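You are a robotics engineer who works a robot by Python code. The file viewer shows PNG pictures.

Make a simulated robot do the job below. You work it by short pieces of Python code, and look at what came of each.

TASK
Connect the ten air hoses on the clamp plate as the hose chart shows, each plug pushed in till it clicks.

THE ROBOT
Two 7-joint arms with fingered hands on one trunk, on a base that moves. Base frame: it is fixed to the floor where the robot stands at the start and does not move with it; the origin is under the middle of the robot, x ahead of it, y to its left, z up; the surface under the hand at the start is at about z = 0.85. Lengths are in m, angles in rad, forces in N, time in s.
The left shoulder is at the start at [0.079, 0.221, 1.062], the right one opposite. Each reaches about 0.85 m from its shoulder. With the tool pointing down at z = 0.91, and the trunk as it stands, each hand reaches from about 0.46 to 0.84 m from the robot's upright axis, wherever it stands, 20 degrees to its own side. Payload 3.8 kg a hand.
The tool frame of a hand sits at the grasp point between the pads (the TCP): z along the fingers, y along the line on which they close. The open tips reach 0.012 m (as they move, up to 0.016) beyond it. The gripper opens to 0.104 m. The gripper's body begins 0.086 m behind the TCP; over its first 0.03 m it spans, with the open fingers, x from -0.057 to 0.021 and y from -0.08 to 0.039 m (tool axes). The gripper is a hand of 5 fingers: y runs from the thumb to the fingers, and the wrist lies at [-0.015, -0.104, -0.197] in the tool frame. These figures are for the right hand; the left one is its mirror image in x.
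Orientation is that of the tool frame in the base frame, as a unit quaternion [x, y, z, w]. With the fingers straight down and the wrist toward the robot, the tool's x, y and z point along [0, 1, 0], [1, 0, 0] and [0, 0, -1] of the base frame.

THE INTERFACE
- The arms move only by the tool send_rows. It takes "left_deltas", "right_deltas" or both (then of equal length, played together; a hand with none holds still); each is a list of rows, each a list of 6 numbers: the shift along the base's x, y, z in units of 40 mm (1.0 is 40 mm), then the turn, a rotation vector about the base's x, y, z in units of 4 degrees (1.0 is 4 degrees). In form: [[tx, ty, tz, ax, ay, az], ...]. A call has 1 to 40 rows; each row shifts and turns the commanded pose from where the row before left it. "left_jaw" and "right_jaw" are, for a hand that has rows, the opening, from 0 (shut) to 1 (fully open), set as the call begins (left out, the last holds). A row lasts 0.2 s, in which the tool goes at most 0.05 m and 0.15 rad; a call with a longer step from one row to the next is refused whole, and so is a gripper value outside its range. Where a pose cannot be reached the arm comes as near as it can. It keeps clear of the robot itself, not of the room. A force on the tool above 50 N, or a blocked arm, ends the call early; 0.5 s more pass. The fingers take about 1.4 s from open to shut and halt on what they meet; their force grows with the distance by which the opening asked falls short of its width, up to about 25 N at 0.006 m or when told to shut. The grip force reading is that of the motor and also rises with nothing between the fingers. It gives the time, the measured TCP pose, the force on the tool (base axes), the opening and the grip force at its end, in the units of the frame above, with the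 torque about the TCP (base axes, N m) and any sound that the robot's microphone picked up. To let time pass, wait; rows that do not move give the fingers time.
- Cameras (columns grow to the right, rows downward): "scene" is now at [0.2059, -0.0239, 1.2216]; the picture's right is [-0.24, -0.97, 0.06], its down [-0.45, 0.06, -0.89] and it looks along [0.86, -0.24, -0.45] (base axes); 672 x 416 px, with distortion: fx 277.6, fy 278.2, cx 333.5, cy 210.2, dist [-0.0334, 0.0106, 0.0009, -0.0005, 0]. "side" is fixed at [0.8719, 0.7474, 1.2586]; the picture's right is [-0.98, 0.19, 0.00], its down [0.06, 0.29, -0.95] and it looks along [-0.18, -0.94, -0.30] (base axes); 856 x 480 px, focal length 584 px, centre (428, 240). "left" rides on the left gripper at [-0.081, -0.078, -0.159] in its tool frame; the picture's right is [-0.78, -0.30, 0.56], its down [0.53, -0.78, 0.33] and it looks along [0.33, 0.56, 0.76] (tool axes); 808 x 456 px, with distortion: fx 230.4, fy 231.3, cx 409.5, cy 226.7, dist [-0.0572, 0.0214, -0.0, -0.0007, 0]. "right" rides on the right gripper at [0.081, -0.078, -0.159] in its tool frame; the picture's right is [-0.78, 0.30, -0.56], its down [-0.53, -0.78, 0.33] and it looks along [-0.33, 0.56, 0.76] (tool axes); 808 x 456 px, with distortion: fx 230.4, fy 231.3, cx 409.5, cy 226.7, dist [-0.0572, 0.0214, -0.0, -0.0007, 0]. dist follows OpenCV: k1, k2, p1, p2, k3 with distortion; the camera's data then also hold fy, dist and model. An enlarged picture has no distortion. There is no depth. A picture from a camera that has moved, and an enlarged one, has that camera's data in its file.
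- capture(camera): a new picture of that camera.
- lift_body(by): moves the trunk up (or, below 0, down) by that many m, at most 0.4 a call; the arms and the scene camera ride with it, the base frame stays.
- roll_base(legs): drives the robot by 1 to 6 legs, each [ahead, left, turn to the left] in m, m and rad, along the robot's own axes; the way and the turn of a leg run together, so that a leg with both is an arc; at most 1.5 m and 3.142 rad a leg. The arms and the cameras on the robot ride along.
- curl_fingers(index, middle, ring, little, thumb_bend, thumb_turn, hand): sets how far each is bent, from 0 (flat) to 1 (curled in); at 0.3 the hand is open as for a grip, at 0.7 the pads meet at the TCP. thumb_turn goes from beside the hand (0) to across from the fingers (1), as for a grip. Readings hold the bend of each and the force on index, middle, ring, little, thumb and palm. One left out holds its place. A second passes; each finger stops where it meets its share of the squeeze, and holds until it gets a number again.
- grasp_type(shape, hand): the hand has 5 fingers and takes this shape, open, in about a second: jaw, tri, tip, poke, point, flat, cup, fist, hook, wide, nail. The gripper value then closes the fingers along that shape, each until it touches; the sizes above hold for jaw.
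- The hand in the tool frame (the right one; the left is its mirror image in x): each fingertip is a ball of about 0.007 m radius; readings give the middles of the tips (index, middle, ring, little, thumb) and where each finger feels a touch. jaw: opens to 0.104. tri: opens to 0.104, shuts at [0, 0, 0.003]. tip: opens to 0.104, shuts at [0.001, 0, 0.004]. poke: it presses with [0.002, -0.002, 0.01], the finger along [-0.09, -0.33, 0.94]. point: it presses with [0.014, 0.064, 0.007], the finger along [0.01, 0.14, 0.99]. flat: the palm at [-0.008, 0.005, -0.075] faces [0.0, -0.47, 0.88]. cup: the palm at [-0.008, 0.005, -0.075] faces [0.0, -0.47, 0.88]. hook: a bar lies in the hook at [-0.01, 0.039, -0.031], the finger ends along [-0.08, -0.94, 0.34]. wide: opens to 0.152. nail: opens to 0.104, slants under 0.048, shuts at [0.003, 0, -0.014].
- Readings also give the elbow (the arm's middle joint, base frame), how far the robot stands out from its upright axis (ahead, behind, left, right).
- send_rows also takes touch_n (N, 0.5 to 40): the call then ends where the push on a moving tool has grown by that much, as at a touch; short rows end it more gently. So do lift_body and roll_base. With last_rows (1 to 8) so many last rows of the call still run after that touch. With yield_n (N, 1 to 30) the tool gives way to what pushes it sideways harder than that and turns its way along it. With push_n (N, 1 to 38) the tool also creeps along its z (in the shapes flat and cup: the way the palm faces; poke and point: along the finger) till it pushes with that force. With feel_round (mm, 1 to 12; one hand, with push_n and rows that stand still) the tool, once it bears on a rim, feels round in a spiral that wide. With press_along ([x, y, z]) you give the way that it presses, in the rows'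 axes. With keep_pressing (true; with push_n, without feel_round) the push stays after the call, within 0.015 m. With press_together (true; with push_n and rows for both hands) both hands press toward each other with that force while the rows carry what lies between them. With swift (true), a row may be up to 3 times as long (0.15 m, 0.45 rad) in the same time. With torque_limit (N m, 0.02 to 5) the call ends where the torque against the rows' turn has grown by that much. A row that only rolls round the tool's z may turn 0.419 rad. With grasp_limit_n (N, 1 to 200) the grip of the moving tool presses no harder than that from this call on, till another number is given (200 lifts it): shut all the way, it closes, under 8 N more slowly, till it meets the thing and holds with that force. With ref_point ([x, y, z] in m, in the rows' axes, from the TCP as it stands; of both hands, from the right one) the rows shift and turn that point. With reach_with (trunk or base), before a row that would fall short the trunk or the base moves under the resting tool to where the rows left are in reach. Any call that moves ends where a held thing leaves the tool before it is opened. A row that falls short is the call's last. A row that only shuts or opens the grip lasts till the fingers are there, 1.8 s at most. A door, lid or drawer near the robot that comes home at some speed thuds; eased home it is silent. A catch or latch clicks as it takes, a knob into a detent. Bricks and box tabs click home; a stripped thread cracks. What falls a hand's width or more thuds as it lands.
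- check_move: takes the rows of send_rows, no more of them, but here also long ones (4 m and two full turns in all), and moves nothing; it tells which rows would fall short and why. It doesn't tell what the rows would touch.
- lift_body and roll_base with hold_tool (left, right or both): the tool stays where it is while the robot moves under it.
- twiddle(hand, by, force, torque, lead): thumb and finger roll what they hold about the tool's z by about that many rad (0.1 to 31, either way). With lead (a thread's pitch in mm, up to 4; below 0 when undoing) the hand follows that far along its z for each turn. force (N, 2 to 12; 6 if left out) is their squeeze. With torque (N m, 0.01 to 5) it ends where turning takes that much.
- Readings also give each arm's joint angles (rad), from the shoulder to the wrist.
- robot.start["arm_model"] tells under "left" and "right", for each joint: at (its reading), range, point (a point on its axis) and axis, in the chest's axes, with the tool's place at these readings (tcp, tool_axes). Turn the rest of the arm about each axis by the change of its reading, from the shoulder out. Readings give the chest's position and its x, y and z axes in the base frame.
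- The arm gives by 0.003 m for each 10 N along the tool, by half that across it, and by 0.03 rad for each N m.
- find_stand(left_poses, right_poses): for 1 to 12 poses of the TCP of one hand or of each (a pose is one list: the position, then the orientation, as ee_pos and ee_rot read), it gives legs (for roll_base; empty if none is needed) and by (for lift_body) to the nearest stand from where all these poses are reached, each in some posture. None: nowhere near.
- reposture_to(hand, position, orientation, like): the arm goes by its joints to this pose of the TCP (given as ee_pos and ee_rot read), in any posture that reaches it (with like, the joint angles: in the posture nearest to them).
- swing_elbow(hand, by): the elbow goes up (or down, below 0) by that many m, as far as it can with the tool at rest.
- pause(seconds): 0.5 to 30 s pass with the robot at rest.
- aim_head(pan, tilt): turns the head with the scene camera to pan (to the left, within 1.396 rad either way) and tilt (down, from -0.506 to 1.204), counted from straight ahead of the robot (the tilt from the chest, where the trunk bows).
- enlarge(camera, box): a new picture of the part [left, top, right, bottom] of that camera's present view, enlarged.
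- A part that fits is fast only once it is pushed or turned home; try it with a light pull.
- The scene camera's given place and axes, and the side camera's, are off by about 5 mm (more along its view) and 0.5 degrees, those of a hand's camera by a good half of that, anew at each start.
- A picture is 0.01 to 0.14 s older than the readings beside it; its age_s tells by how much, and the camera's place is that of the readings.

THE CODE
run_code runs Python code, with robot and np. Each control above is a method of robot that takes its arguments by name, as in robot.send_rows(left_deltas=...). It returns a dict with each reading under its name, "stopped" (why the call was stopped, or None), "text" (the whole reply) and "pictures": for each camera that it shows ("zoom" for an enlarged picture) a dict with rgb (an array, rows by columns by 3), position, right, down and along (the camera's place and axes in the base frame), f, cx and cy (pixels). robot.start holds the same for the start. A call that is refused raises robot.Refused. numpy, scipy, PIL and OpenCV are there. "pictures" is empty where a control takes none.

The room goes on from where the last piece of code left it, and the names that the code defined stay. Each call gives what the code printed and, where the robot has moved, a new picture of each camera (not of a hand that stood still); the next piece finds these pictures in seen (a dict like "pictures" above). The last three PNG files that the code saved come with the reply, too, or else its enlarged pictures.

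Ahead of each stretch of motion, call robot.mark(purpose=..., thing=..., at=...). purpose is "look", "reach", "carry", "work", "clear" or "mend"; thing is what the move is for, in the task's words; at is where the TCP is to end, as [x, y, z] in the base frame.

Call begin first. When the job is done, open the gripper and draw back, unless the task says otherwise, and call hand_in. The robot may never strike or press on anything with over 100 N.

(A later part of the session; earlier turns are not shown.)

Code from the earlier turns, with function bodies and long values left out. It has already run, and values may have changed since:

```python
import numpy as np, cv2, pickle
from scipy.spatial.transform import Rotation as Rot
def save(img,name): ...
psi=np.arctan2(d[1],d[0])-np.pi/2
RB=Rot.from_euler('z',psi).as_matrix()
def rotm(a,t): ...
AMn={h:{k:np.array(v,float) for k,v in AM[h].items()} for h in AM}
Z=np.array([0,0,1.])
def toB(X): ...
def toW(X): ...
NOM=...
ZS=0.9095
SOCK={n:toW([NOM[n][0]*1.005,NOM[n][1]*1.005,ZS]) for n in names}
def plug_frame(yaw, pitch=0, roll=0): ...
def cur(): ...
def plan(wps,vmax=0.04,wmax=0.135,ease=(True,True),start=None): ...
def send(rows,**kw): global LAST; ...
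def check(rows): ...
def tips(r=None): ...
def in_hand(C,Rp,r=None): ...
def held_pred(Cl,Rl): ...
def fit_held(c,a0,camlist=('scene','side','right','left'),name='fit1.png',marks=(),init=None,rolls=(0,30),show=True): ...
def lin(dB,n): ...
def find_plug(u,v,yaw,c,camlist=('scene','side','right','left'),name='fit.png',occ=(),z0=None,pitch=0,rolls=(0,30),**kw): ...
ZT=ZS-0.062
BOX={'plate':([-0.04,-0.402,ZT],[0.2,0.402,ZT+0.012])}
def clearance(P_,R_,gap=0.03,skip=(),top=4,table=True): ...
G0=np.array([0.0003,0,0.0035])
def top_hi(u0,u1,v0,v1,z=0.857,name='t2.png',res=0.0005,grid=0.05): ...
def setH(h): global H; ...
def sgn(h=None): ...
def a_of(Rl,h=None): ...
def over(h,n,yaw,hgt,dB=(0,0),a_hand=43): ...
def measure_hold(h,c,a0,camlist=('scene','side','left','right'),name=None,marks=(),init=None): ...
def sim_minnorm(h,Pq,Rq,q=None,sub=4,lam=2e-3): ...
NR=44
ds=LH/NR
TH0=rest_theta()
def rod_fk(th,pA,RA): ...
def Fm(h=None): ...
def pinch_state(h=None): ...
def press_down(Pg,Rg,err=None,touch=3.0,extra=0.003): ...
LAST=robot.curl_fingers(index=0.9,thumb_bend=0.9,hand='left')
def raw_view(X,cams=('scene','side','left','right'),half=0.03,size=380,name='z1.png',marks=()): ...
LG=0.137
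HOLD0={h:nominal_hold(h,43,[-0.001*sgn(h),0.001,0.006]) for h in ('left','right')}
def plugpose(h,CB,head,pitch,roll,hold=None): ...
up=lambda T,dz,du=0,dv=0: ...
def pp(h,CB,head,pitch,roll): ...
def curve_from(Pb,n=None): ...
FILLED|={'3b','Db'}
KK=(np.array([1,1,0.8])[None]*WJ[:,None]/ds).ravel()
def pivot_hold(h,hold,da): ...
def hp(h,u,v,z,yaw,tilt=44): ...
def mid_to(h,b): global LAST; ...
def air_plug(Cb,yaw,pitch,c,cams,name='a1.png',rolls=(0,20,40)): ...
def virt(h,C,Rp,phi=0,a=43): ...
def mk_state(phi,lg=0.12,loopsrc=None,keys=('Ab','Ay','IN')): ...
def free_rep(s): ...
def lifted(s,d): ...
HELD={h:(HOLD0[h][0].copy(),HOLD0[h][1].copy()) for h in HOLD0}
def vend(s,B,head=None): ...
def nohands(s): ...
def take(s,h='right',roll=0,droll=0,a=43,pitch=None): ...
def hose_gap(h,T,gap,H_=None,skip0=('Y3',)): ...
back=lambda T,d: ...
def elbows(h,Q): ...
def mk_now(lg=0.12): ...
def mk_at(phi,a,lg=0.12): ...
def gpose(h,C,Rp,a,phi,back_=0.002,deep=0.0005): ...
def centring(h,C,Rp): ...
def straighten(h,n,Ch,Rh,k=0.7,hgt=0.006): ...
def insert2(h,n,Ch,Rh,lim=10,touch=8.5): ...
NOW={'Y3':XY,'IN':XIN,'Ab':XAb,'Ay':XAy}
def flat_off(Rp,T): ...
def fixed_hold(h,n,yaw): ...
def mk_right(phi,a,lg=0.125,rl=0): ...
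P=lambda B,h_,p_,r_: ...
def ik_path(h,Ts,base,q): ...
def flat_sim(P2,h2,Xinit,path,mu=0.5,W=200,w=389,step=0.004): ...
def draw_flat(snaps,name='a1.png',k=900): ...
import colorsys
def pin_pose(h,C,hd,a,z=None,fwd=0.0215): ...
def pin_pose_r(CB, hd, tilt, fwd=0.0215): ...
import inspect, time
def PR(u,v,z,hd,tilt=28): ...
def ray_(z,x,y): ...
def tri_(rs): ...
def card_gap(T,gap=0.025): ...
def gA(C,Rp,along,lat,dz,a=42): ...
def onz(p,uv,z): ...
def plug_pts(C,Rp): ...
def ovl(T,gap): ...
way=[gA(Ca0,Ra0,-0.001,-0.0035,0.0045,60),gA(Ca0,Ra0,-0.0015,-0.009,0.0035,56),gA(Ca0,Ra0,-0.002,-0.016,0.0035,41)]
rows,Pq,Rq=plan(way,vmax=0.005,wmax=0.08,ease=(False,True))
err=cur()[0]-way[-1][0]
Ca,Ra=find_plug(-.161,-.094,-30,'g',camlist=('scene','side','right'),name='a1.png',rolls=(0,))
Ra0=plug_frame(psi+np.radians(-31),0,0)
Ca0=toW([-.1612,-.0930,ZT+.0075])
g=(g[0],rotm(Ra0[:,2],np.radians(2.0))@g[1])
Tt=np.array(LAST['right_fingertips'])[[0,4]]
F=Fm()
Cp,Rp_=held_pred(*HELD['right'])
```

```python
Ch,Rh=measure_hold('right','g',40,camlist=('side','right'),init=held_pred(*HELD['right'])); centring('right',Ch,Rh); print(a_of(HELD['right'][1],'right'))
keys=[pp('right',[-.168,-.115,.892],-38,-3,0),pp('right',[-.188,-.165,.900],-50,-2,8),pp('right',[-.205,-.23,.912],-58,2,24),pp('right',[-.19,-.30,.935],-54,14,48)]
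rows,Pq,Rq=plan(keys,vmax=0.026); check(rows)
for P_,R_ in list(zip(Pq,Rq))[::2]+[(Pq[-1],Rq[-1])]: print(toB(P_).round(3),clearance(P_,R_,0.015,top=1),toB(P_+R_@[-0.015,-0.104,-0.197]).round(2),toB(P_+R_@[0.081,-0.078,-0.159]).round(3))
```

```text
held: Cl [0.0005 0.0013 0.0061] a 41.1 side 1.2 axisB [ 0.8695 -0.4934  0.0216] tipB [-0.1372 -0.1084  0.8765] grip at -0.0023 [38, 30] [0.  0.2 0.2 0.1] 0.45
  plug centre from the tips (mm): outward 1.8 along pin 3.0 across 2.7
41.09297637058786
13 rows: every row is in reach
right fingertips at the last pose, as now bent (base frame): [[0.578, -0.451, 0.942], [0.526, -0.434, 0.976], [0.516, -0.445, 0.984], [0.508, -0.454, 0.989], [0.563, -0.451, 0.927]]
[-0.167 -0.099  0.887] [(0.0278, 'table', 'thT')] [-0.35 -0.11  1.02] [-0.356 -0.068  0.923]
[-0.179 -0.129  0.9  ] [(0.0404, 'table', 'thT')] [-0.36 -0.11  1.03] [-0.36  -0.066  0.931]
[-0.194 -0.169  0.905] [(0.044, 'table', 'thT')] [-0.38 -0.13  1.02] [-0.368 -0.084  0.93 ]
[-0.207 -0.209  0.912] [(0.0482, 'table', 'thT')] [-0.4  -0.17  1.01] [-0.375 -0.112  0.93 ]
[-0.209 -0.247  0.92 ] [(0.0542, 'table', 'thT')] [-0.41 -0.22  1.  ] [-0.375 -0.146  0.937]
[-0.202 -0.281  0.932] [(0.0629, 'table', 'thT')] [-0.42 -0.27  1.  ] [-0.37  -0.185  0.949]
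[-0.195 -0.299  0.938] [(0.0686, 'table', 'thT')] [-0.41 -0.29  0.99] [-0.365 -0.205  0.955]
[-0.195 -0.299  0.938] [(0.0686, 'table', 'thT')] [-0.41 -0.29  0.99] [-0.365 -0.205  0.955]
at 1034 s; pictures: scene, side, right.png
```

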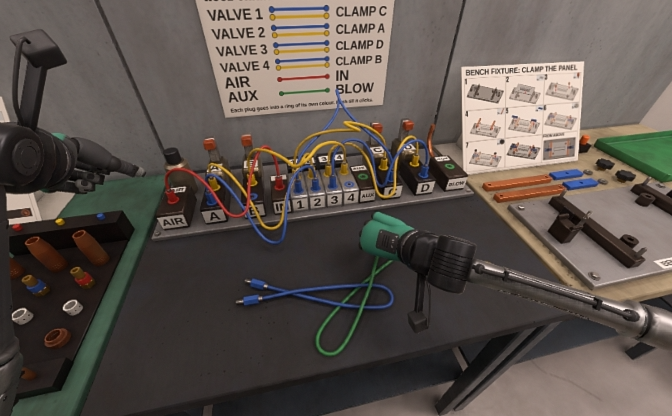

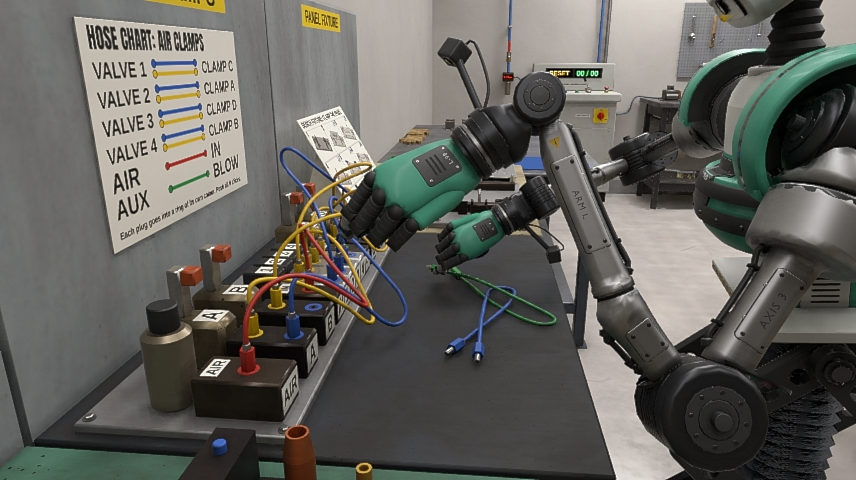

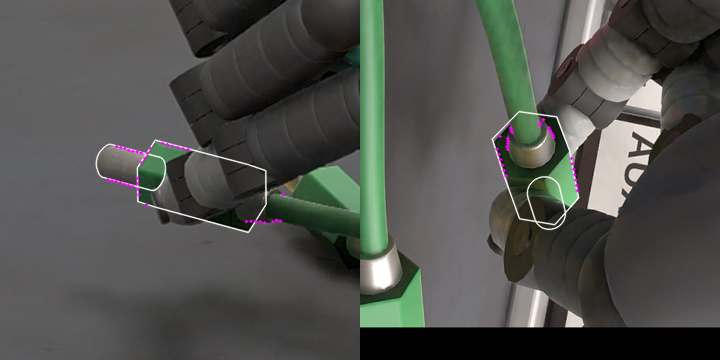

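```python
send(rows,jaw=0.0,grasp_limit_n=10); pinch_state()
top_hi(-.41,0.0,-.41,.23,res=0.0006,name='t2.png')
Cp,Rp_=held_pred(*HELD['right']); raw_view(Cp,half=0.03,size=450,cams=('scene','side','right'))
```

```text
t 1036.7 stop: None | tcpB [-0.1947 -0.2998  0.9378] F [-0.   0.1  0.2] gap 0.0099 ff [3.2, 0.0, 0.1, 0.0, 3.4, 0.0] q [ 0.36  1.53 -0.81  2.09 -0.94 -0.62  1.97] []
   right pinch: tips dx 0.0017 dy 0.0215 dz 0.0006 force 3.2 3.4
at 1037 s; pictures: scene, right, side, t2.png, z1.png
```

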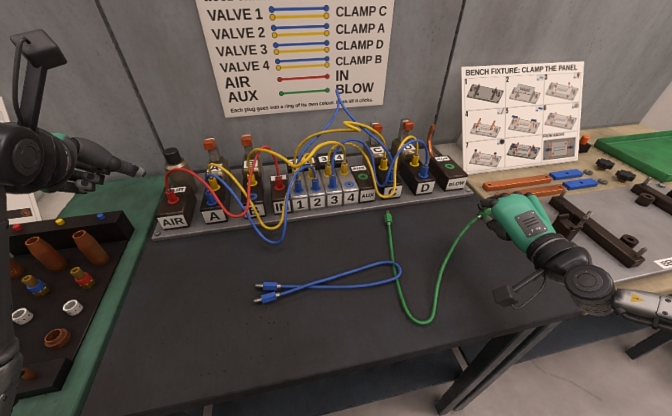

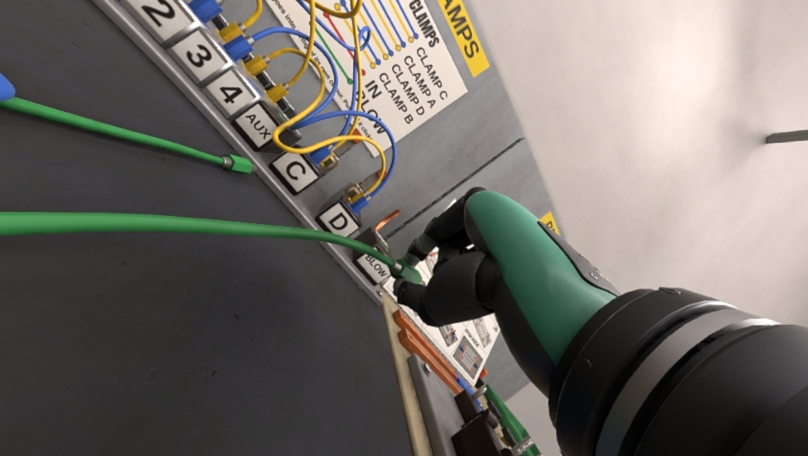

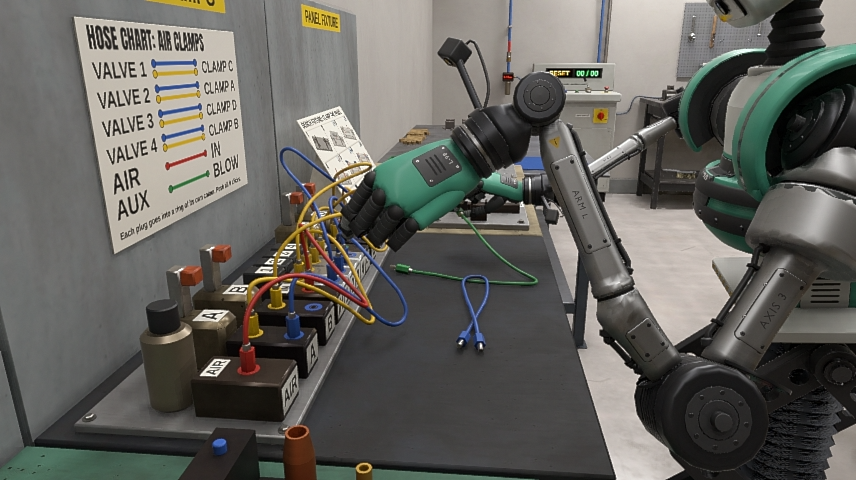

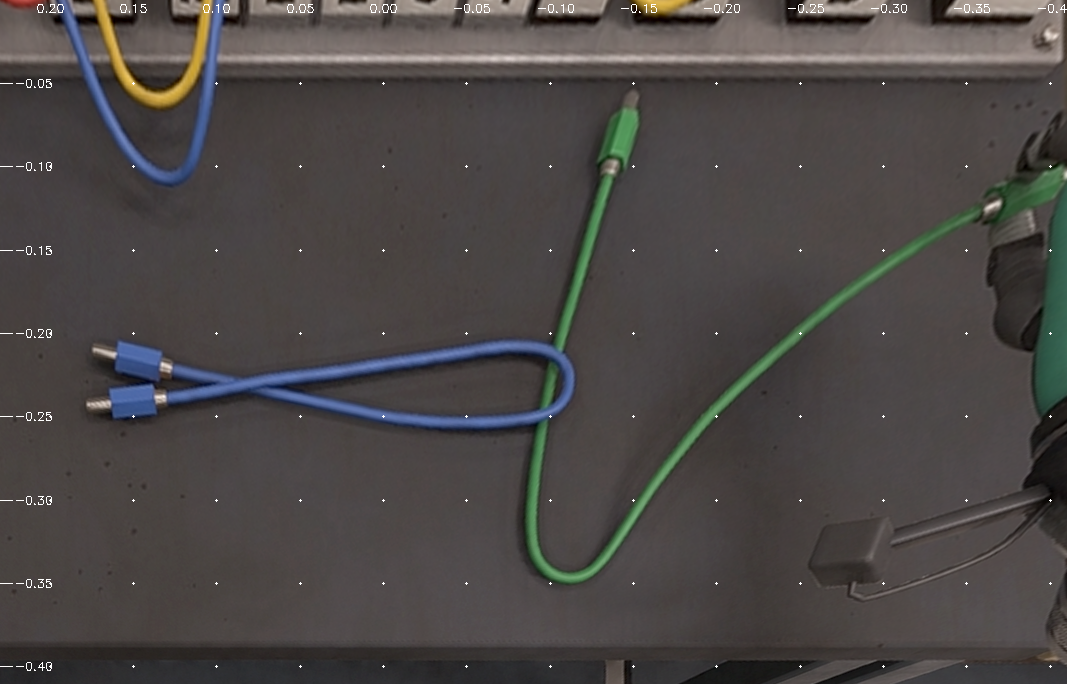

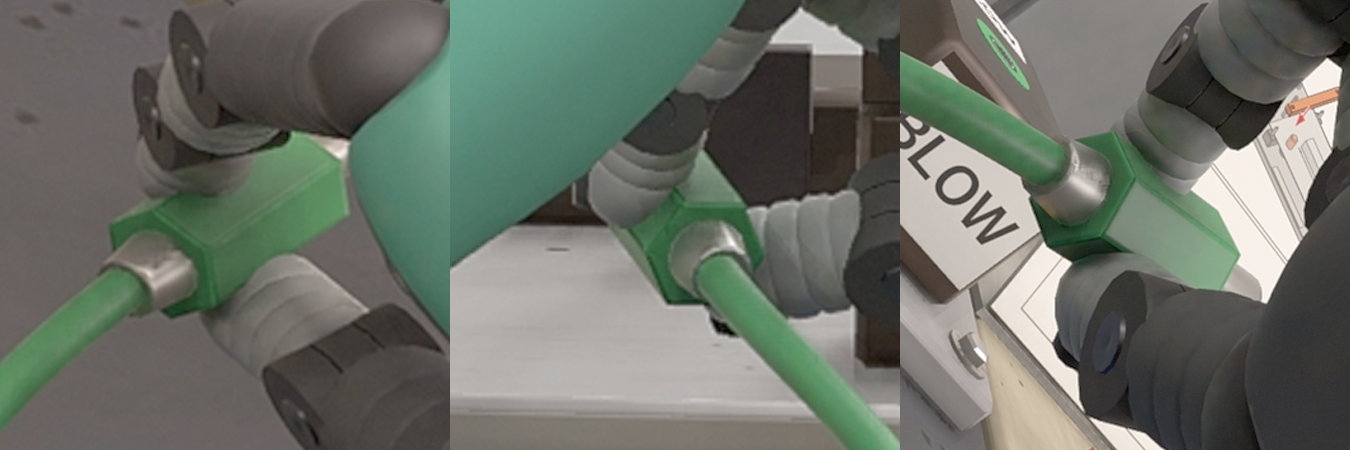

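```python
from scipy.optimize import minimize
print(np.array(KK).shape,np.array(KK)[:9]*ds,TH0[21],LG)
KKf=np.array(KK,float).ravel(); ax0=TH0[21]/np.linalg.norm(TH0[21])
FB=[(np.array(BOX[k][0],float),np.array(BOX[k][1],float)) for k in ('plate','valves','B','A','C','D','BLOW','AIR','fixplate','bars')]+[(np.array([-0.395,-0.9,0.7]),np.array([0.3,0.41,ZT]))]
FLO=np.array([b[0] for b in FB]); FHI=np.array([b[1] for b in FB])
RADS=np.r_[np.full(NR+1,0.003),0.0075,0.0075,0.004]; PLT=np.array([0.004,0.022,0.037])
def f3_pts(th,A):
    X,Rs=rod_fk(th,*A); return np.vstack([X,X[-1]+PLT[:,None]*Rs[-1][:,2]]),Rs
def f3_con(P):
    b=toB(P); q=np.maximum(FLO[None]-b[:,None],b[:,None]-FHI[None]); qp=np.maximum(q,0); dout=np.linalg.norm(qp,axis=2); d=dout+np.minimum(q.max(2),0)-RADS[:,None]
    sgn_=np.where(b[:,None]>(FLO+FHI)[None]/2,1.,-1.); n=np.where(dout[...,None]>1e-9,qp/(dout[...,None]+1e-12),np.eye(3)[q.argmax(2)])*sgn_
    pen=np.maximum(-d,0); pen[:3]=0; return pen,n@RB.T
def f3_step(th,A,Pp,Np,mu,W=200,w=389,kn=6e4,it=120):
    wt=np.r_[np.full(NR+1,w*ds),W/2,W/2,0]; sc=1/np.sqrt(1+np.arange(NR+1)[::-1].repeat(3)**2*0.6)
    def E_(x):
        t=(x*sc).reshape(-1,3); P,Rs=f3_pts(t,A); dd=(t-TH0).ravel(); e=0.5*dd@(KKf*dd)+wt@(P[:,2]-ZT); G=np.zeros_like(P); G[:,2]+=wt
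        pen,n=f3_con(P); e+=0.5*kn*(pen**2).sum(); G-=kn*(pen[...,None]*n).sum(1)
        D=(P-Pp)*[1,1,0]; nn=np.sqrt((D*D).sum(1)+0.0004**2); e+=mu*Np@nn; G+=D*(mu*Np/nn)[:,None]
        Fc=np.cumsum(G[::-1],0)[::-1]; Mc=np.cumsum(np.cross(P,G)[::-1],0)[::-1]; tq=Mc[1:NR+2]-np.cross(P[:NR+1],Fc[1:NR+2]); tl=np.einsum('iab,ia->ib',Rs,tq)
        tl=tl+0.5*np.cross(t,tl)+np.cross(t,np.cross(t,tl))/6
        return e,(KKf*dd+tl.ravel())*sc
    x=minimize(E_,th.ravel()/sc,jac=True,method='L-BFGS-B',options=dict(maxiter=it,maxcor=30)).x; th=(x*sc).reshape(-1,3); P,Rs=f3_pts(th,A); pen,n=f3_con(P)
    return th,P,kn*(pen*np.maximum(n[...,2],0)).sum(1),Rs
def f3_init(Xb,C,d):
    """Xb: flat trace (NR+1 x 2, bench), from the held plug's rear; C,d: plug centre and pin direction"""
    phi=np.unwrap(np.arctan2(*np.diff(Xb,axis=0).T[::-1])); sg=np.sign(phi[-1]-phi[0]); zA=-d; up_=sg*Z; L=np.c_[ax0,np.cross(Z,ax0),Z]; RA=np.c_[up_,np.cross(zA,up_),zA]@L.T
    db=zA@RB; p0=np.arctan2(db[1],db[0]); k=np.r_[(phi[0]-p0+np.pi)%(2*np.pi)-np.pi,np.diff(phi),0]*sg
    return k[:,None]*ax0,(C-0.013*d,RA)
def f3_run(st,keys,mu=0.35,step=0.006,it=120):
    th,P,N,T,Al=st['th'],st['P'],st['N'],st['T'],st['Al']; rows,Pq,Rq=plan(keys,vmax=step,wmax=step/0.1,ease=(False,False),start=T); M=[]; sn=[]
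    for i,(P_,R_) in enumerate(list(zip(Pq,Rq))+[(Pq[-1],Rq[-1])]*3):
        A=(P_+R_@Al[0],R_@Al[1]); tN=th.copy()
        th,P,N2,Rs=f3_step(tN,A,P,N,mu,it=it); N=0.5*(N+N2); M.append((Rs[0]@(KKf[:3]*(th[0]-TH0[0])))@R_); sn.append(P)
    dB=Rs[-1][:,2]@RB; print('  free plug',toB(P[-3]*.5+P[-2]*.5).round(3),'hd %.0f pitch %.0f'%(np.degrees(np.arctan2(dB[1],dB[0])),np.degrees(np.arcsin(dB[2]))),'U',toB(P[22]).round(3),'end M(tool)',M[-1].round(),'max |My| %.0f'%np.abs(np.array(M)[:,1]).max())
    return dict(th=th,P=P,N=N,T=(Pq[-1],Rq[-1]),Al=Al,sn=sn,M=np.array(M))
def f3_start(Xb,C,d,T,mu=0.35):
    th,A=f3_init(Xb,C,d); P,_=f3_pts(th,A); P[:,2]=ZT+RADS; N=np.r_[np.full(NR+1,389*ds),100,100,0]
    P0=P.copy()
    for i in range(4): th,P,N2,Rs=f3_step(th,A,P0,N,3*mu,it=200)
    return dict(th=th,P=P,N=N,T=T,Al=(T[1].T@(A[0]-T[0]),T[1].T@A[1]))
def f3_plot(runs,name='p.png',k=800):
    tiles=[]
    for r in runs:
        ims=[]
        for ay,lo,hi in ((0,-.47,.08),(2,.84,1.1)):
            im=np.full((int((hi-lo)*k),int(.75*k),3),255,np.uint8); px=lambda b:(int((.3-b[1])*k),int((hi-b[ay])*k))
            for l_,h_ in FB: cv2.rectangle(im,px(l_),px(h_),(190,190,190),1)
            for n in NOM: cv2.circle(im,px([NOM[n][0],NOM[n][1],ZS]),4,(0,0,0),-1 if n in FILLED else 1)
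            for X in NOW.values():
                for b in toB(X): cv2.circle(im,px(b),1,(150,150,150),-1)
            idx=np.linspace(0,len(r['sn'])-1,6).astype(int)
            for j,i in enumerate(idx):
                c=tuple(int(x) for x in 255*np.array(colorsys.hsv_to_rgb(j/6*0.85,1,0.85))); B_=toB(r['sn'][i]); cv2.polylines(im,[np.array([px(b) for b in B_])],False,c,2,cv2.LINE_AA); cv2.circle(im,px(B_[0]),5,c,-1); cv2.circle(im,px(B_[-2]),6,c,1)
            ims.append(im)
        tiles.append(np.vstack(ims))
    save(np.hstack(tiles),name)
t0=time.time()
GP=np.array([(-.1715,-.087),(-.195,-.074),(-.22,-.06),(-.252,-.042),(-.295,-.013),(-.33,.012),(-.355,.036),(-.364,.056),(-.345,.075),(-.315,.06),(-.283,.025),(-.248,-.018),(-.22,-.062),(-.203,-.095),(-.196,-.113)])
XG=toB(curve_from(np.c_[GP,np.full(len(GP),ZT+.003)],NR+1))[:,:2]
s0=f3_start(XG,Ca0,Ra0[:,2],g); print(toB(s0['P'][[22,-2]]).round(3),time.time()-t0)
s1=f3_run(s0,[up(g,0.02)]+keys); print(time.time()-t0)
f3_plot([s1])
```

```text
(135,) [2.  2.  1.6 1.  1.  0.8 1.  1.  0.8] [0.5198 0.     0.    ] 0.137
length 0.519
[[-0.36   0.073  0.852]
 [-0.189 -0.133  0.855]] 1.0959088802337646
  free plug [-0.134 -0.165  0.854] hd -6 pitch 2 U [-0.397 -0.171  0.851] end M(tool) [ -9.  -6. -10.] max |My| 7
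13.139161109924316
at 1037 s; pictures: p.png
```

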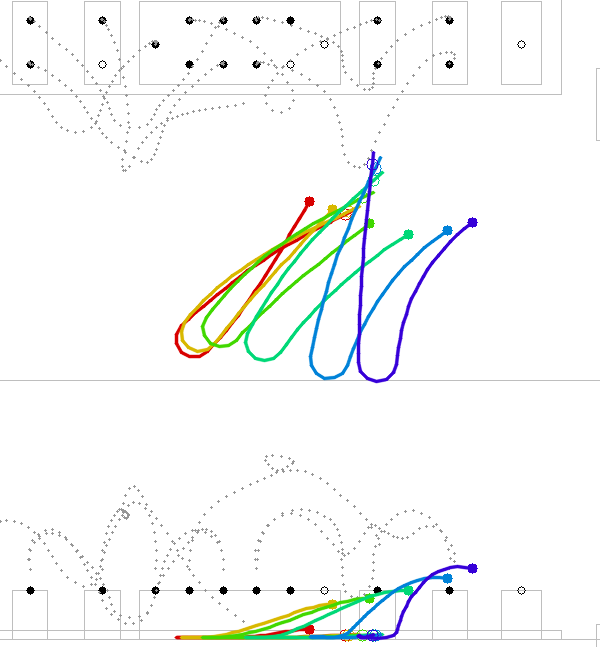

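```python
setH('right'); Tn=cur()
Ch,Rh=measure_hold('right','g',40,camlist=('scene','side','right'),init=held_pred(*HELD['right'])); centring('right',Ch,Rh)
FL=np.array([(-.347,-.112),(-.338,-.094),(-.31,-.088),(-.26,-.093),(-.21,-.105),(-.15,-.122),(-.098,-.137),(-.05,-.15)])
sF=np.r_[0,np.cumsum(np.linalg.norm(np.diff(FL,axis=0),axis=1))]; print(sF)
ss=np.r_[np.arange(23)*ds,22*ds+PLT]*(sF[6]/(22*ds)); tg=np.c_[np.interp(ss,sF,FL[:,0]),np.interp(ss,sF,FL[:,1]),np.full(len(ss),ZT+.003)]
def f3_set(st,T,idx,tgB,mu=0.35):
    th=st['th']; A=(T[0]+T[1]@st['Al'][0],T[1]@st['Al'][1]); P=st['P'].copy(); P[idx]=toW(tgB); N=np.zeros(len(P)); N[idx]=40
    for i in range(3): th,P2,N2,Rs=f3_step(th,A,P,N,1.0,it=250)
    return dict(th=th,P=P2,N=N2,T=T,Al=st['Al'])
sN=f3_set(s1,Tn,np.arange(22,48),tg); print(toB(sN['P'][[10,22,-2]]).round(3))
fin=[over('right','BLOW',-45,0.034,(-0.025,0.0),38),over('right','BLOW',-45,0.012,(0,0),38)]
cands={'direct':[pp('right',[-.16,-.335,.96],-52,34,74),pp('right',[-.085,-.35,.99],-48,64,88)]+fin,
 'back':[pp('right',[-.27,-.33,.94],-58,14,52),pp('right',[-.26,-.41,.97],-52,30,74),pp('right',[-.12,-.40,.995],-46,62,88)]+fin,
 'right':[pp('right',[-.20,-.39,.965],-54,30,72),pp('right',[-.11,-.41,.995],-46,62,88)]+fin}
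res={}
for k,v in cands.items(): print(k); res[k]=f3_run(sN,v,step=0.008,it=100)
f3_plot(list(res.values()))
```

```text
held: Cl [-0.001   0.0003  0.0092] a 48.5 side -2.2 axisB [ 0.4624 -0.8645 -0.1971] tipB [-0.1746 -0.327   0.9271] grip at -0.0055 [27, 14, 7] [-0.1  0.  -0.1 -0.2 -0.2  0.1] 0.82
  plug centre from the tips (mm): outward 4.1 along pin 5.5 across 1.4
[0.     0.0201 0.0488 0.099  0.1504 0.2128 0.2669 0.3166]
[[-0.262 -0.197  0.912]
 [-0.347 -0.109  0.851]
 [-0.078 -0.142  0.855]]
direct
  free plug [-0.077 -0.141  0.855] hd 66 pitch -8 U [-0.157 -0.384  0.907] end M(tool) [-15.  13. -17.] max |My| 13
back
  free plug [-0.089 -0.146  0.855] hd 70 pitch -8 U [-0.154 -0.393  0.906] end M(tool) [-15.  14. -17.] max |My| 15
right
  free plug [-0.081 -0.143  0.855] hd 68 pitch -8 U [-0.156 -0.387  0.907] end M(tool) [-15.  13. -17.] max |My| 13
at 1037 s; pictures: right.png, p.png
```

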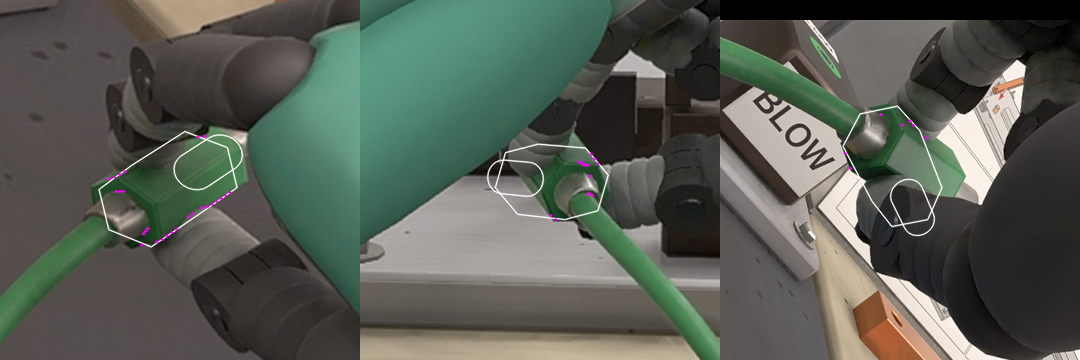

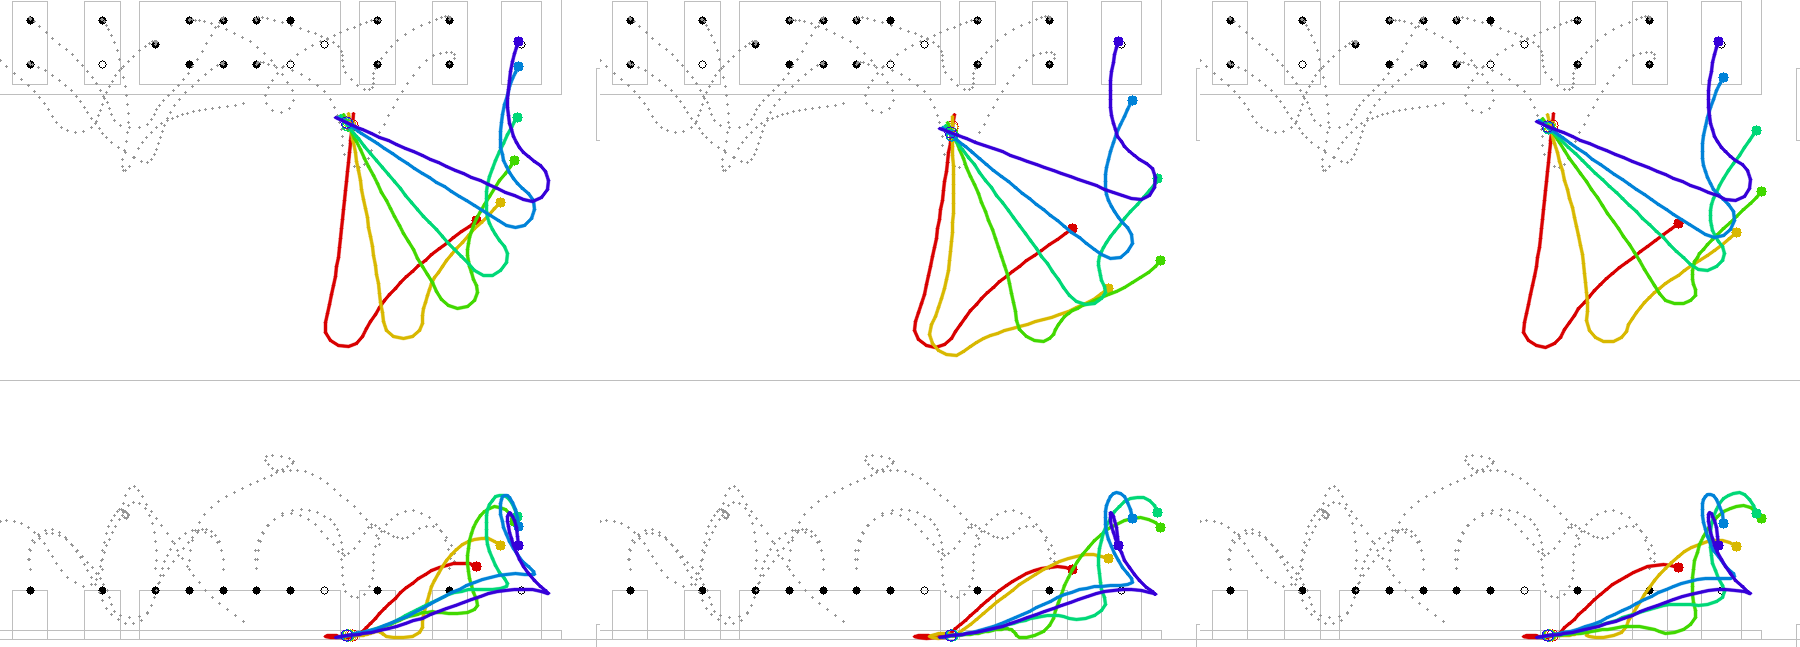

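```python
base_hold=(np.array([0.0005,0.0,0.0055]),HOLD0['right'][1])
for a0 in (20,30):
    hl=pivot_hold('right',base_hold,a0-43); Ch,Rh=fit_held('g',a0,camlist=('scene','side','right'),name='a%d.png'%a0,init=held_pred(*hl)); centring('right',Ch,Rh)
```

```text
held: Cl [0.0031 0.0013 0.0057] a 16.9 side -0.1 axisB [ 0.7133 -0.489  -0.502 ] tipB [-0.1696 -0.3115  0.9201] grip at -0.0019 [6, 5, 6] [ 0.1 -0.   0.   0.  -0.1 -0.1] 0.69
  plug centre from the tips (mm): outward 3.5 along pin 2.3 across 2.3
held: Cl [ 0.0013 -0.0002  0.0075] a 36.5 side -8.5 axisB [ 0.4911 -0.7687 -0.4099] tipB [-0.1754 -0.3218  0.9211] grip at -0.0034 [11, 5, 5] [-0.   0.  -0.  -0.  -0.1 -0. ] 0.68
  plug centre from the tips (mm): outward 3.9 along pin 3.3 across 0.9
at 1037 s; pictures: a20.png, a30.png
```

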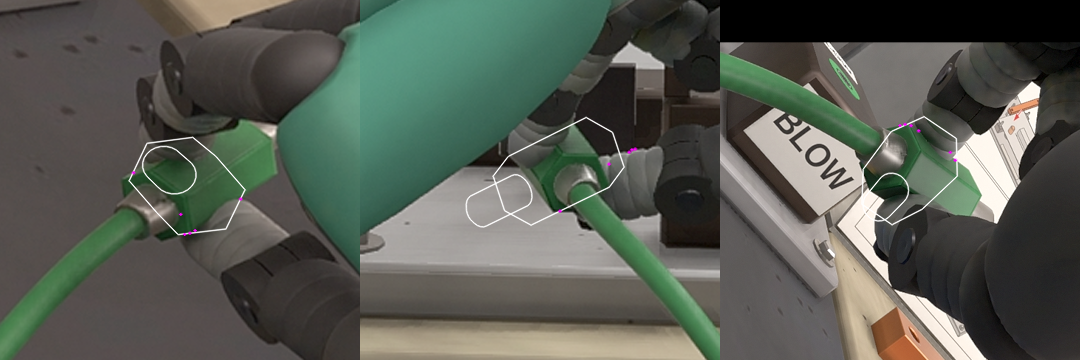

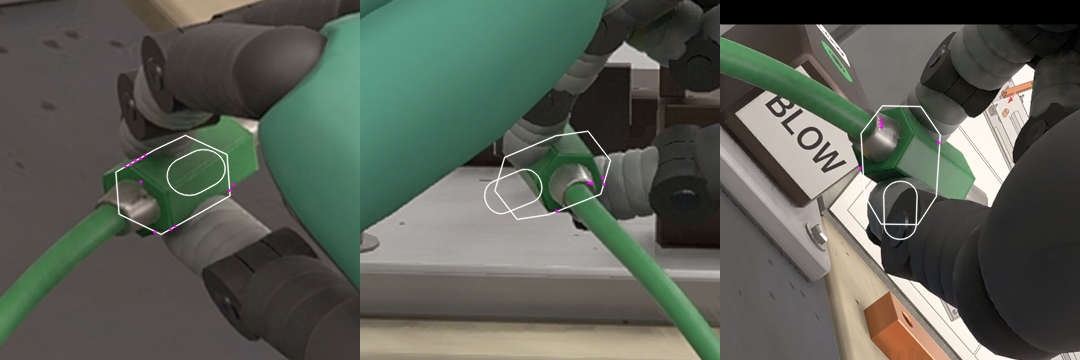

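```python
for a0 in (60,72):
    hl=pivot_hold('right',base_hold,a0-43); Ch,Rh=fit_held('g',a0,camlist=('scene','side','right'),name='a%d.png'%a0,init=held_pred(*hl)); centring('right',Ch,Rh)
```

```text
held: Cl [-0.0004  0.0018  0.0057] a 68.4 side 6.2 axisB [ 0.3349 -0.9304  0.149 ] tipB [-0.1798 -0.3271  0.9398] grip at -0.0022 [53, 21, 28] [-0.6  0.1  0.1 -0.5  0.3  0.5] 0.73
  plug centre from the tips (mm): outward 2.6 along pin 2.3 across 2.8
held: Cl [-0.0003  0.0017  0.0057] a 68.6 side 6.2 axisB [ 0.3327 -0.9309  0.151 ] tipB [-0.18   -0.327   0.9398] grip at -0.0021 [53, 24, 27] [-0.6 -0.   0.2 -0.3  0.3  0.5] 0.71
  plug centre from the tips (mm): outward 2.6 along pin 2.1 across 2.7
at 1037 s; pictures: a60.png, a72.png
```

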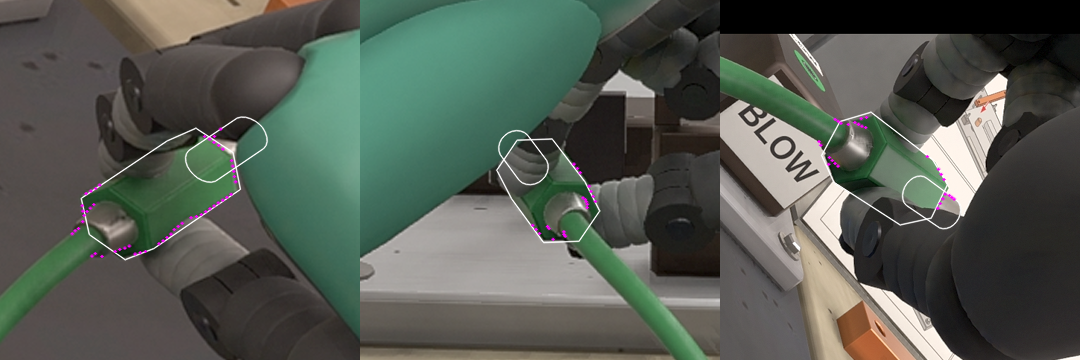

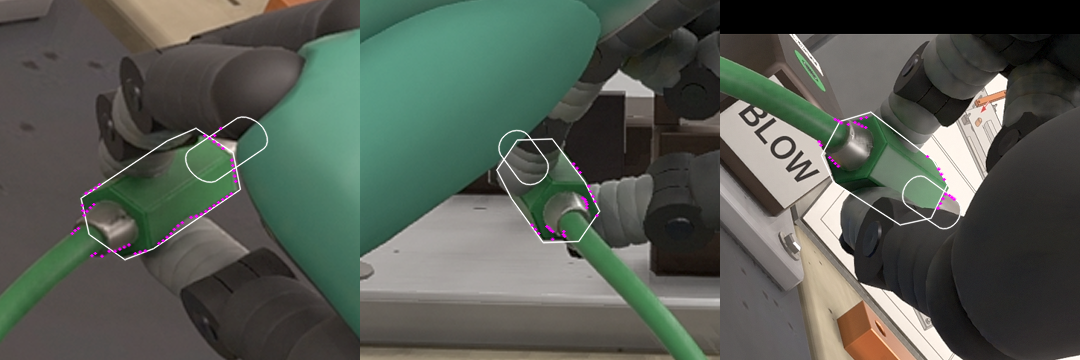

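```python
HELD['right']=in_hand(Ch,Rh)
def f3_run(st,keys,mu=0.35,step=0.008,it=100,my0=3,h='right',quiet=False):
    th,P,N,T,Al=st['th'],st['P'],st['N'],st['T'],st['Al']; rows,Pq,Rq=plan(keys,vmax=step,wmax=step/0.1,ease=(False,False),start=T); M=[]; sn=[]; aa=[]; g0=G0*[sgn(h),1,1]
    for i,(P_,R_) in enumerate(list(zip(Pq,Rq))+[(Pq[-1],Rq[-1])]*5):
        A=(P_+R_@Al[0],R_@Al[1]); th,P,N2,Rs=f3_step(th.copy(),A,P,N,mu,it=it); N=0.5*(N+N2); m=(Rs[0]@(KKf[:3]*(th[0]-TH0[0])))@R_; M.append(m); sn.append(P)
        if abs(m[1])>my0:
            Q=rotm([0,1,0],np.clip(0.03*(m[1]-np.sign(m[1])*my0),-0.12,0.12)); Al2=(g0+Q@(Al[0]-g0),Q@Al[1]); th=th.copy(); th[0]=Rot.from_matrix((R_@Al2[1]).T@Rs[0]).as_rotvec(); Al=Al2
        aa.append(np.degrees(np.arctan2(sgn(h)*Al[1][0,2],-Al[1][2,2])))
    dB=Rs[-1][:,2]@RB; pin=-(Rq[-1]@Al[1][:,2])@RB
    if not quiet: print('  free plug',toB(P[-3]*.5+P[-2]*.5).round(3),'hd %.0f pitch %.0f'%(np.degrees(np.arctan2(dB[1],dB[0])),np.degrees(np.arcsin(dB[2]))),'U',toB(P[22]).round(3),'M',M[-1].round(),'a',np.round(aa[::max(1,len(aa)//7)]+[aa[-1]]).astype(int).tolist(),'pin',pin.round(2),'tilt %.0f'%np.degrees(np.arccos(-pin[2])))
    return dict(th=th,P=P,N=N,T=(Pq[-1],Rq[-1]),Al=Al,sn=sn,M=np.array(M))
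for my0 in (1,3):
    s1=f3_run(s0,[up(g,0.02)]+keys,my0=my0)
```

```text
free plug [-0.107 -0.184  0.854] hd -22 pitch 2 U [-0.362 -0.125  0.851] M [ -3.  -1. -10.] a [44, 52, 54, 57, 60, 64, 67, 68, 68] pin [ 0.26 -0.96  0.07] tilt 94
  free plug [-0.116 -0.176  0.854] hd -17 pitch 2 U [-0.376 -0.14   0.851] M [ -5.  -3. -10.] a [40, 46, 48, 50, 53, 56, 58, 58, 58] pin [ 0.39 -0.92 -0.06] tilt 87
at 1037 s; pictures: none, as the robot has not moved
```

```python
s1=f3_run(s0,[up(g,0.02)]+keys,my0=1); sN=f3_set(s1,Tn,np.arange(22,48),tg)
H0=(np.array([0.0,0.0,0.0058]),HOLD0['right'][1])
def ppr(C,hd,pit,ro): return plugpose('right',C,hd,pit,ro,H0)
res={}
for yaw in (-45,-25,-10,5):
    ks_=[ppr([-.17,-.335,.96],-50+0.25*(yaw+45),34,70),ppr([-.09,-.35,.99],-46+0.7*(yaw+45),64,86),hp('right',0.0,-.352,ZS+0.068,yaw,42),hp('right',.025,-.352,ZS+0.044,yaw,42)]
    print(yaw); res[yaw]=f3_run(sN,ks_,my0=1)
f3_plot([res[-45],res[-25],res[-10]])
```

```text
free plug [-0.107 -0.184  0.854] hd -22 pitch 2 U [-0.362 -0.125  0.851] M [ -3.  -1. -10.] a [44, 52, 54, 57, 60, 64, 67, 68, 68] pin [ 0.26 -0.96  0.07] tilt 94
-45
  free plug [-0.053 -0.074  0.854] hd 65 pitch 2 U [-0.169 -0.314  0.865] M [21.  1.  5.] a [70, 78, 84, 108, 142, 177, -150, -155, -157, -157] pin [-0.23 -0.23  0.95] tilt 161
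-25
  free plug [-0.054 -0.101  0.854] hd 62 pitch 2 U [-0.205 -0.318  0.87 ] M [25. -1. 24.] a [71, 81, 92, 120, 154, -171, -149, -132, -132, -132] pin [0.05 0.1  0.99] tilt 174
-10
  free plug [-0.054 -0.11   0.854] hd 61 pitch 2 U [-0.176 -0.347  0.858] M [15.  0.  0.] a [71, 83, 97, 125, 160, -170, -158, -167, -167, -167] pin [-0.08 -0.47  0.88] tilt 151
5
  free plug [-0.055 -0.114  0.854] hd 60 pitch 2 U [-0.182 -0.349  0.856] M [14.  0. -1.] a [71, 87, 110, 146, 177, -170, -171, -171] pin [ 0.05 -0.54  0.84] tilt 147
at 1037 s; pictures: p.png
```

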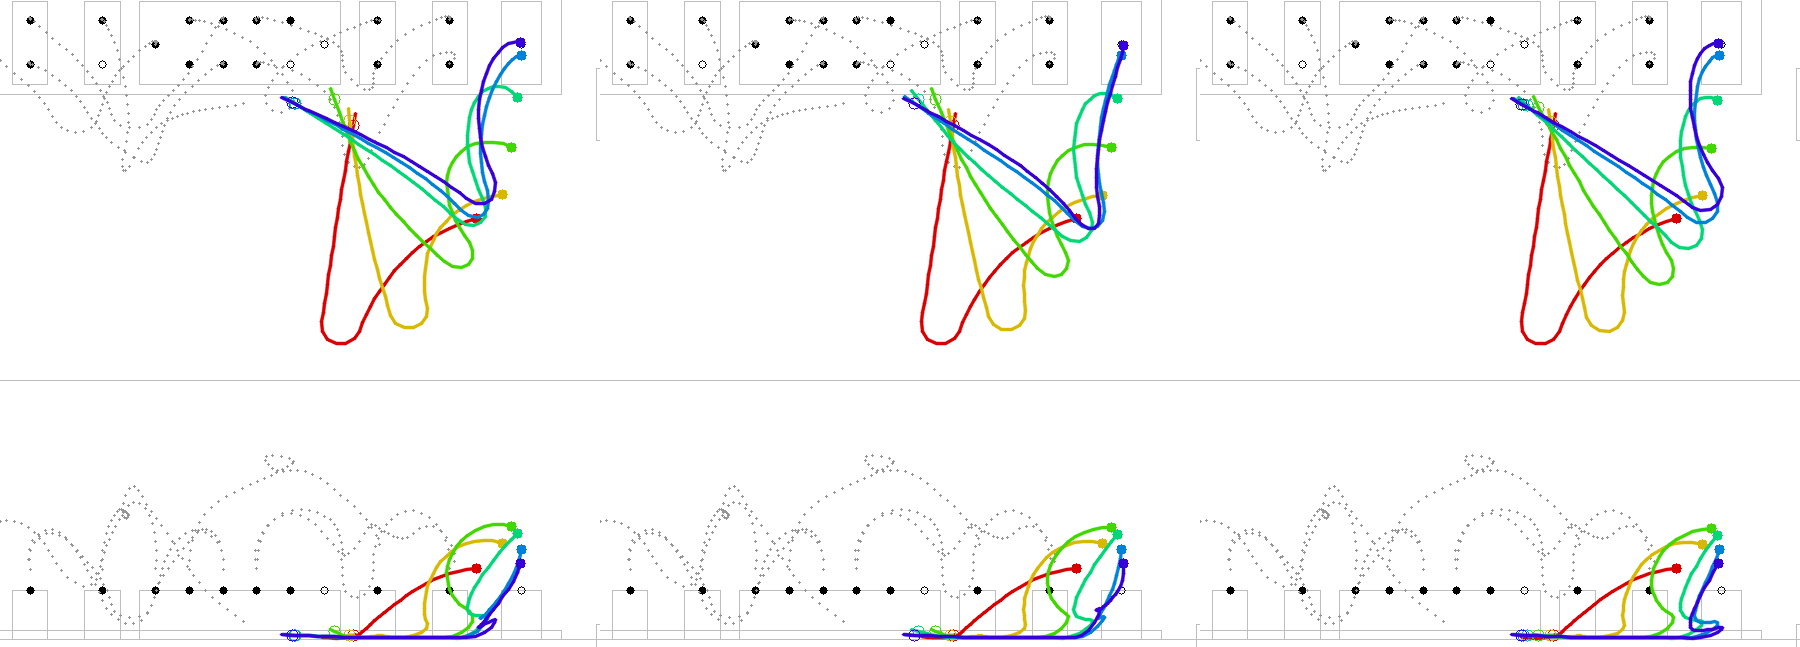

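```python
def f3_run(st,keys,mu=0.35,step=0.008,it=100,my0=3,h='right',quiet=False,amin=24):
    th,P,N,T,Al=st['th'],st['P'],st['N'],st['T'],st['Al']; rows,Pq,Rq=plan(keys,vmax=step,wmax=step/0.1,ease=(False,False),start=T); M=[]; sn=[]; aa=[]; g0=G0*[sgn(h),1,1]; af=lambda Al:np.degrees(np.arctan2(sgn(h)*Al[1][0,2],-Al[1][2,2]))
    for i,(P_,R_) in enumerate(list(zip(Pq,Rq))+[(Pq[-1],Rq[-1])]*5):
        A=(P_+R_@Al[0],R_@Al[1]); th,P,N2,Rs=f3_step(th.copy(),A,P,N,mu,it=it); N=0.5*(N+N2); m=(Rs[0]@(KKf[:3]*(th[0]-TH0[0])))@R_; M.append(m); sn.append(P)
        if abs(m[1])>my0:
            dq=np.clip(0.03*(m[1]-np.sign(m[1])*my0),-0.12,0.12)
            if sgn(h)*dq>0: dq=sgn(h)*min(abs(dq),max(0,np.radians(af(Al)-amin)))
            Q=rotm([0,1,0],dq+1e-9); Al2=(g0+Q@(Al[0]-g0),Q@Al[1]); th=th.copy(); th[0]=Rot.from_matrix((R_@Al2[1]).T@Rs[0]).as_rotvec(); Al=Al2
        aa.append(af(Al))
    dB=Rs[-1][:,2]@RB; pin=-(Rq[-1]@Al[1][:,2])@RB
    if not quiet: print('  free plug',toB(P[-3]*.5+P[-2]*.5).round(3),'hd %.0f pitch %.0f'%(np.degrees(np.arctan2(dB[1],dB[0])),np.degrees(np.arcsin(dB[2]))),'U',toB(P[22]).round(3),'M',M[-1].round(),'a',np.round(aa[::max(1,len(aa)//9)]+[aa[-1]]).astype(int).tolist(),'pin',pin.round(2),'tilt %.0f'%np.degrees(np.arccos(-pin[2])))
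    return dict(th=th,P=P,N=N,T=(Pq[-1],Rq[-1]),Al=Al,sn=sn,M=np.array(M))
C_={}
C_['A']=[ppr([-.19,-.33,.975],-62,16,75),ppr([-.13,-.36,1.0],-58,24,92),ppr([-.06,-.36,1.005],-52,50,95),hp('right',0.0,-.352,ZS+0.07,-47,32),hp('right',.025,-.352,ZS+0.044,-45,28)]
C_['B']=[ppr([-.17,-.31,.975],-64,16,75),ppr([-.11,-.33,1.0],-66,24,92),ppr([-.05,-.345,1.005],-60,52,95),hp('right',0.0,-.352,ZS+0.07,-54,32),hp('right',.025,-.352,ZS+0.044,-50,28)]
C_['C']=[ppr([-.17,-.31,.975],-64,20,72),ppr([-.11,-.33,0.995],-70,36,85),ppr([-.05,-.345,1.0],-66,60,90),hp('right',0.0,-.352,ZS+0.07,-56,32),hp('right',.025,-.352,ZS+0.044,-50,28)]
res={}
for k,v in C_.items():
    print(k); res[k]=f3_run(sN,v,my0=1)
    rows,Pq,Rq=plan(v,vmax=0.03); qq=sim_minnorm('right',Pq,Rq); print('   n',len(rows),'clear',min(clearance(P_,R_,0.015,top=1)[0] for P_,R_ in zip(Pq,Rq)),'q max',qq.max(0).round(2),'min',qq.min(0).round(2))
print(AMn['right']['range'].T)
f3_plot(list(res.values()))
```

```text
A
  free plug [-0.073 -0.139  0.855] hd 66 pitch -7 U [-0.158 -0.382  0.896] M [-19.  13. -13.] a [69, 69, 59, 40, 24, 24, 24, 24, 24, 24, 24] pin [ 0.05  0.05 -1.  ] tilt 4
   n 19 clear (0.0263, 'noz', 'idx0') q max [ 1.39  1.53 -0.72  2.09  1.04 -0.66  2.5 ] min [ 0.31  0.65 -1.05  0.79 -1.12 -1.08  0.91]
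B
  free plug [-0.067 -0.138  0.855] hd 64 pitch -7 U [-0.158 -0.378  0.896] M [-18.  15. -12.] a [69, 65, 42, 24, 24, 24, 24, 24, 24, 24] pin [ 0.05  0.04 -1.  ] tilt 4
   n 19 clear (0.0279, 'noz', 'idx0') q max [ 1.28  1.52 -0.66  2.09  0.77 -0.68  2.23] min [ 0.34  0.6  -0.82  0.84 -1.07 -1.09  1.  ]
C
  free plug [-0.058 -0.138  0.855] hd 62 pitch -7 U [-0.16  -0.374  0.898] M [-18.  14. -12.] a [69, 69, 59, 41, 24, 24, 24, 24, 24, 24, 24, 24] pin [ 0.05  0.04 -1.  ] tilt 4
   n 18 clear (0.0279, 'noz', 'idx0') q max [ 1.26  1.53 -0.65  2.1   0.73 -0.67  2.13] min [ 0.35  0.58 -0.81  0.84 -0.95 -1.07  0.99]
[[-1.1519 -0.4014 -2.5656  0.0349 -2.8623 -2.0071 -3.002 ]
 [ 2.9671  2.5656  2.5656  2.5133  2.8623  2.0071  3.002 ]]
at 1037 s; pictures: p.png
```

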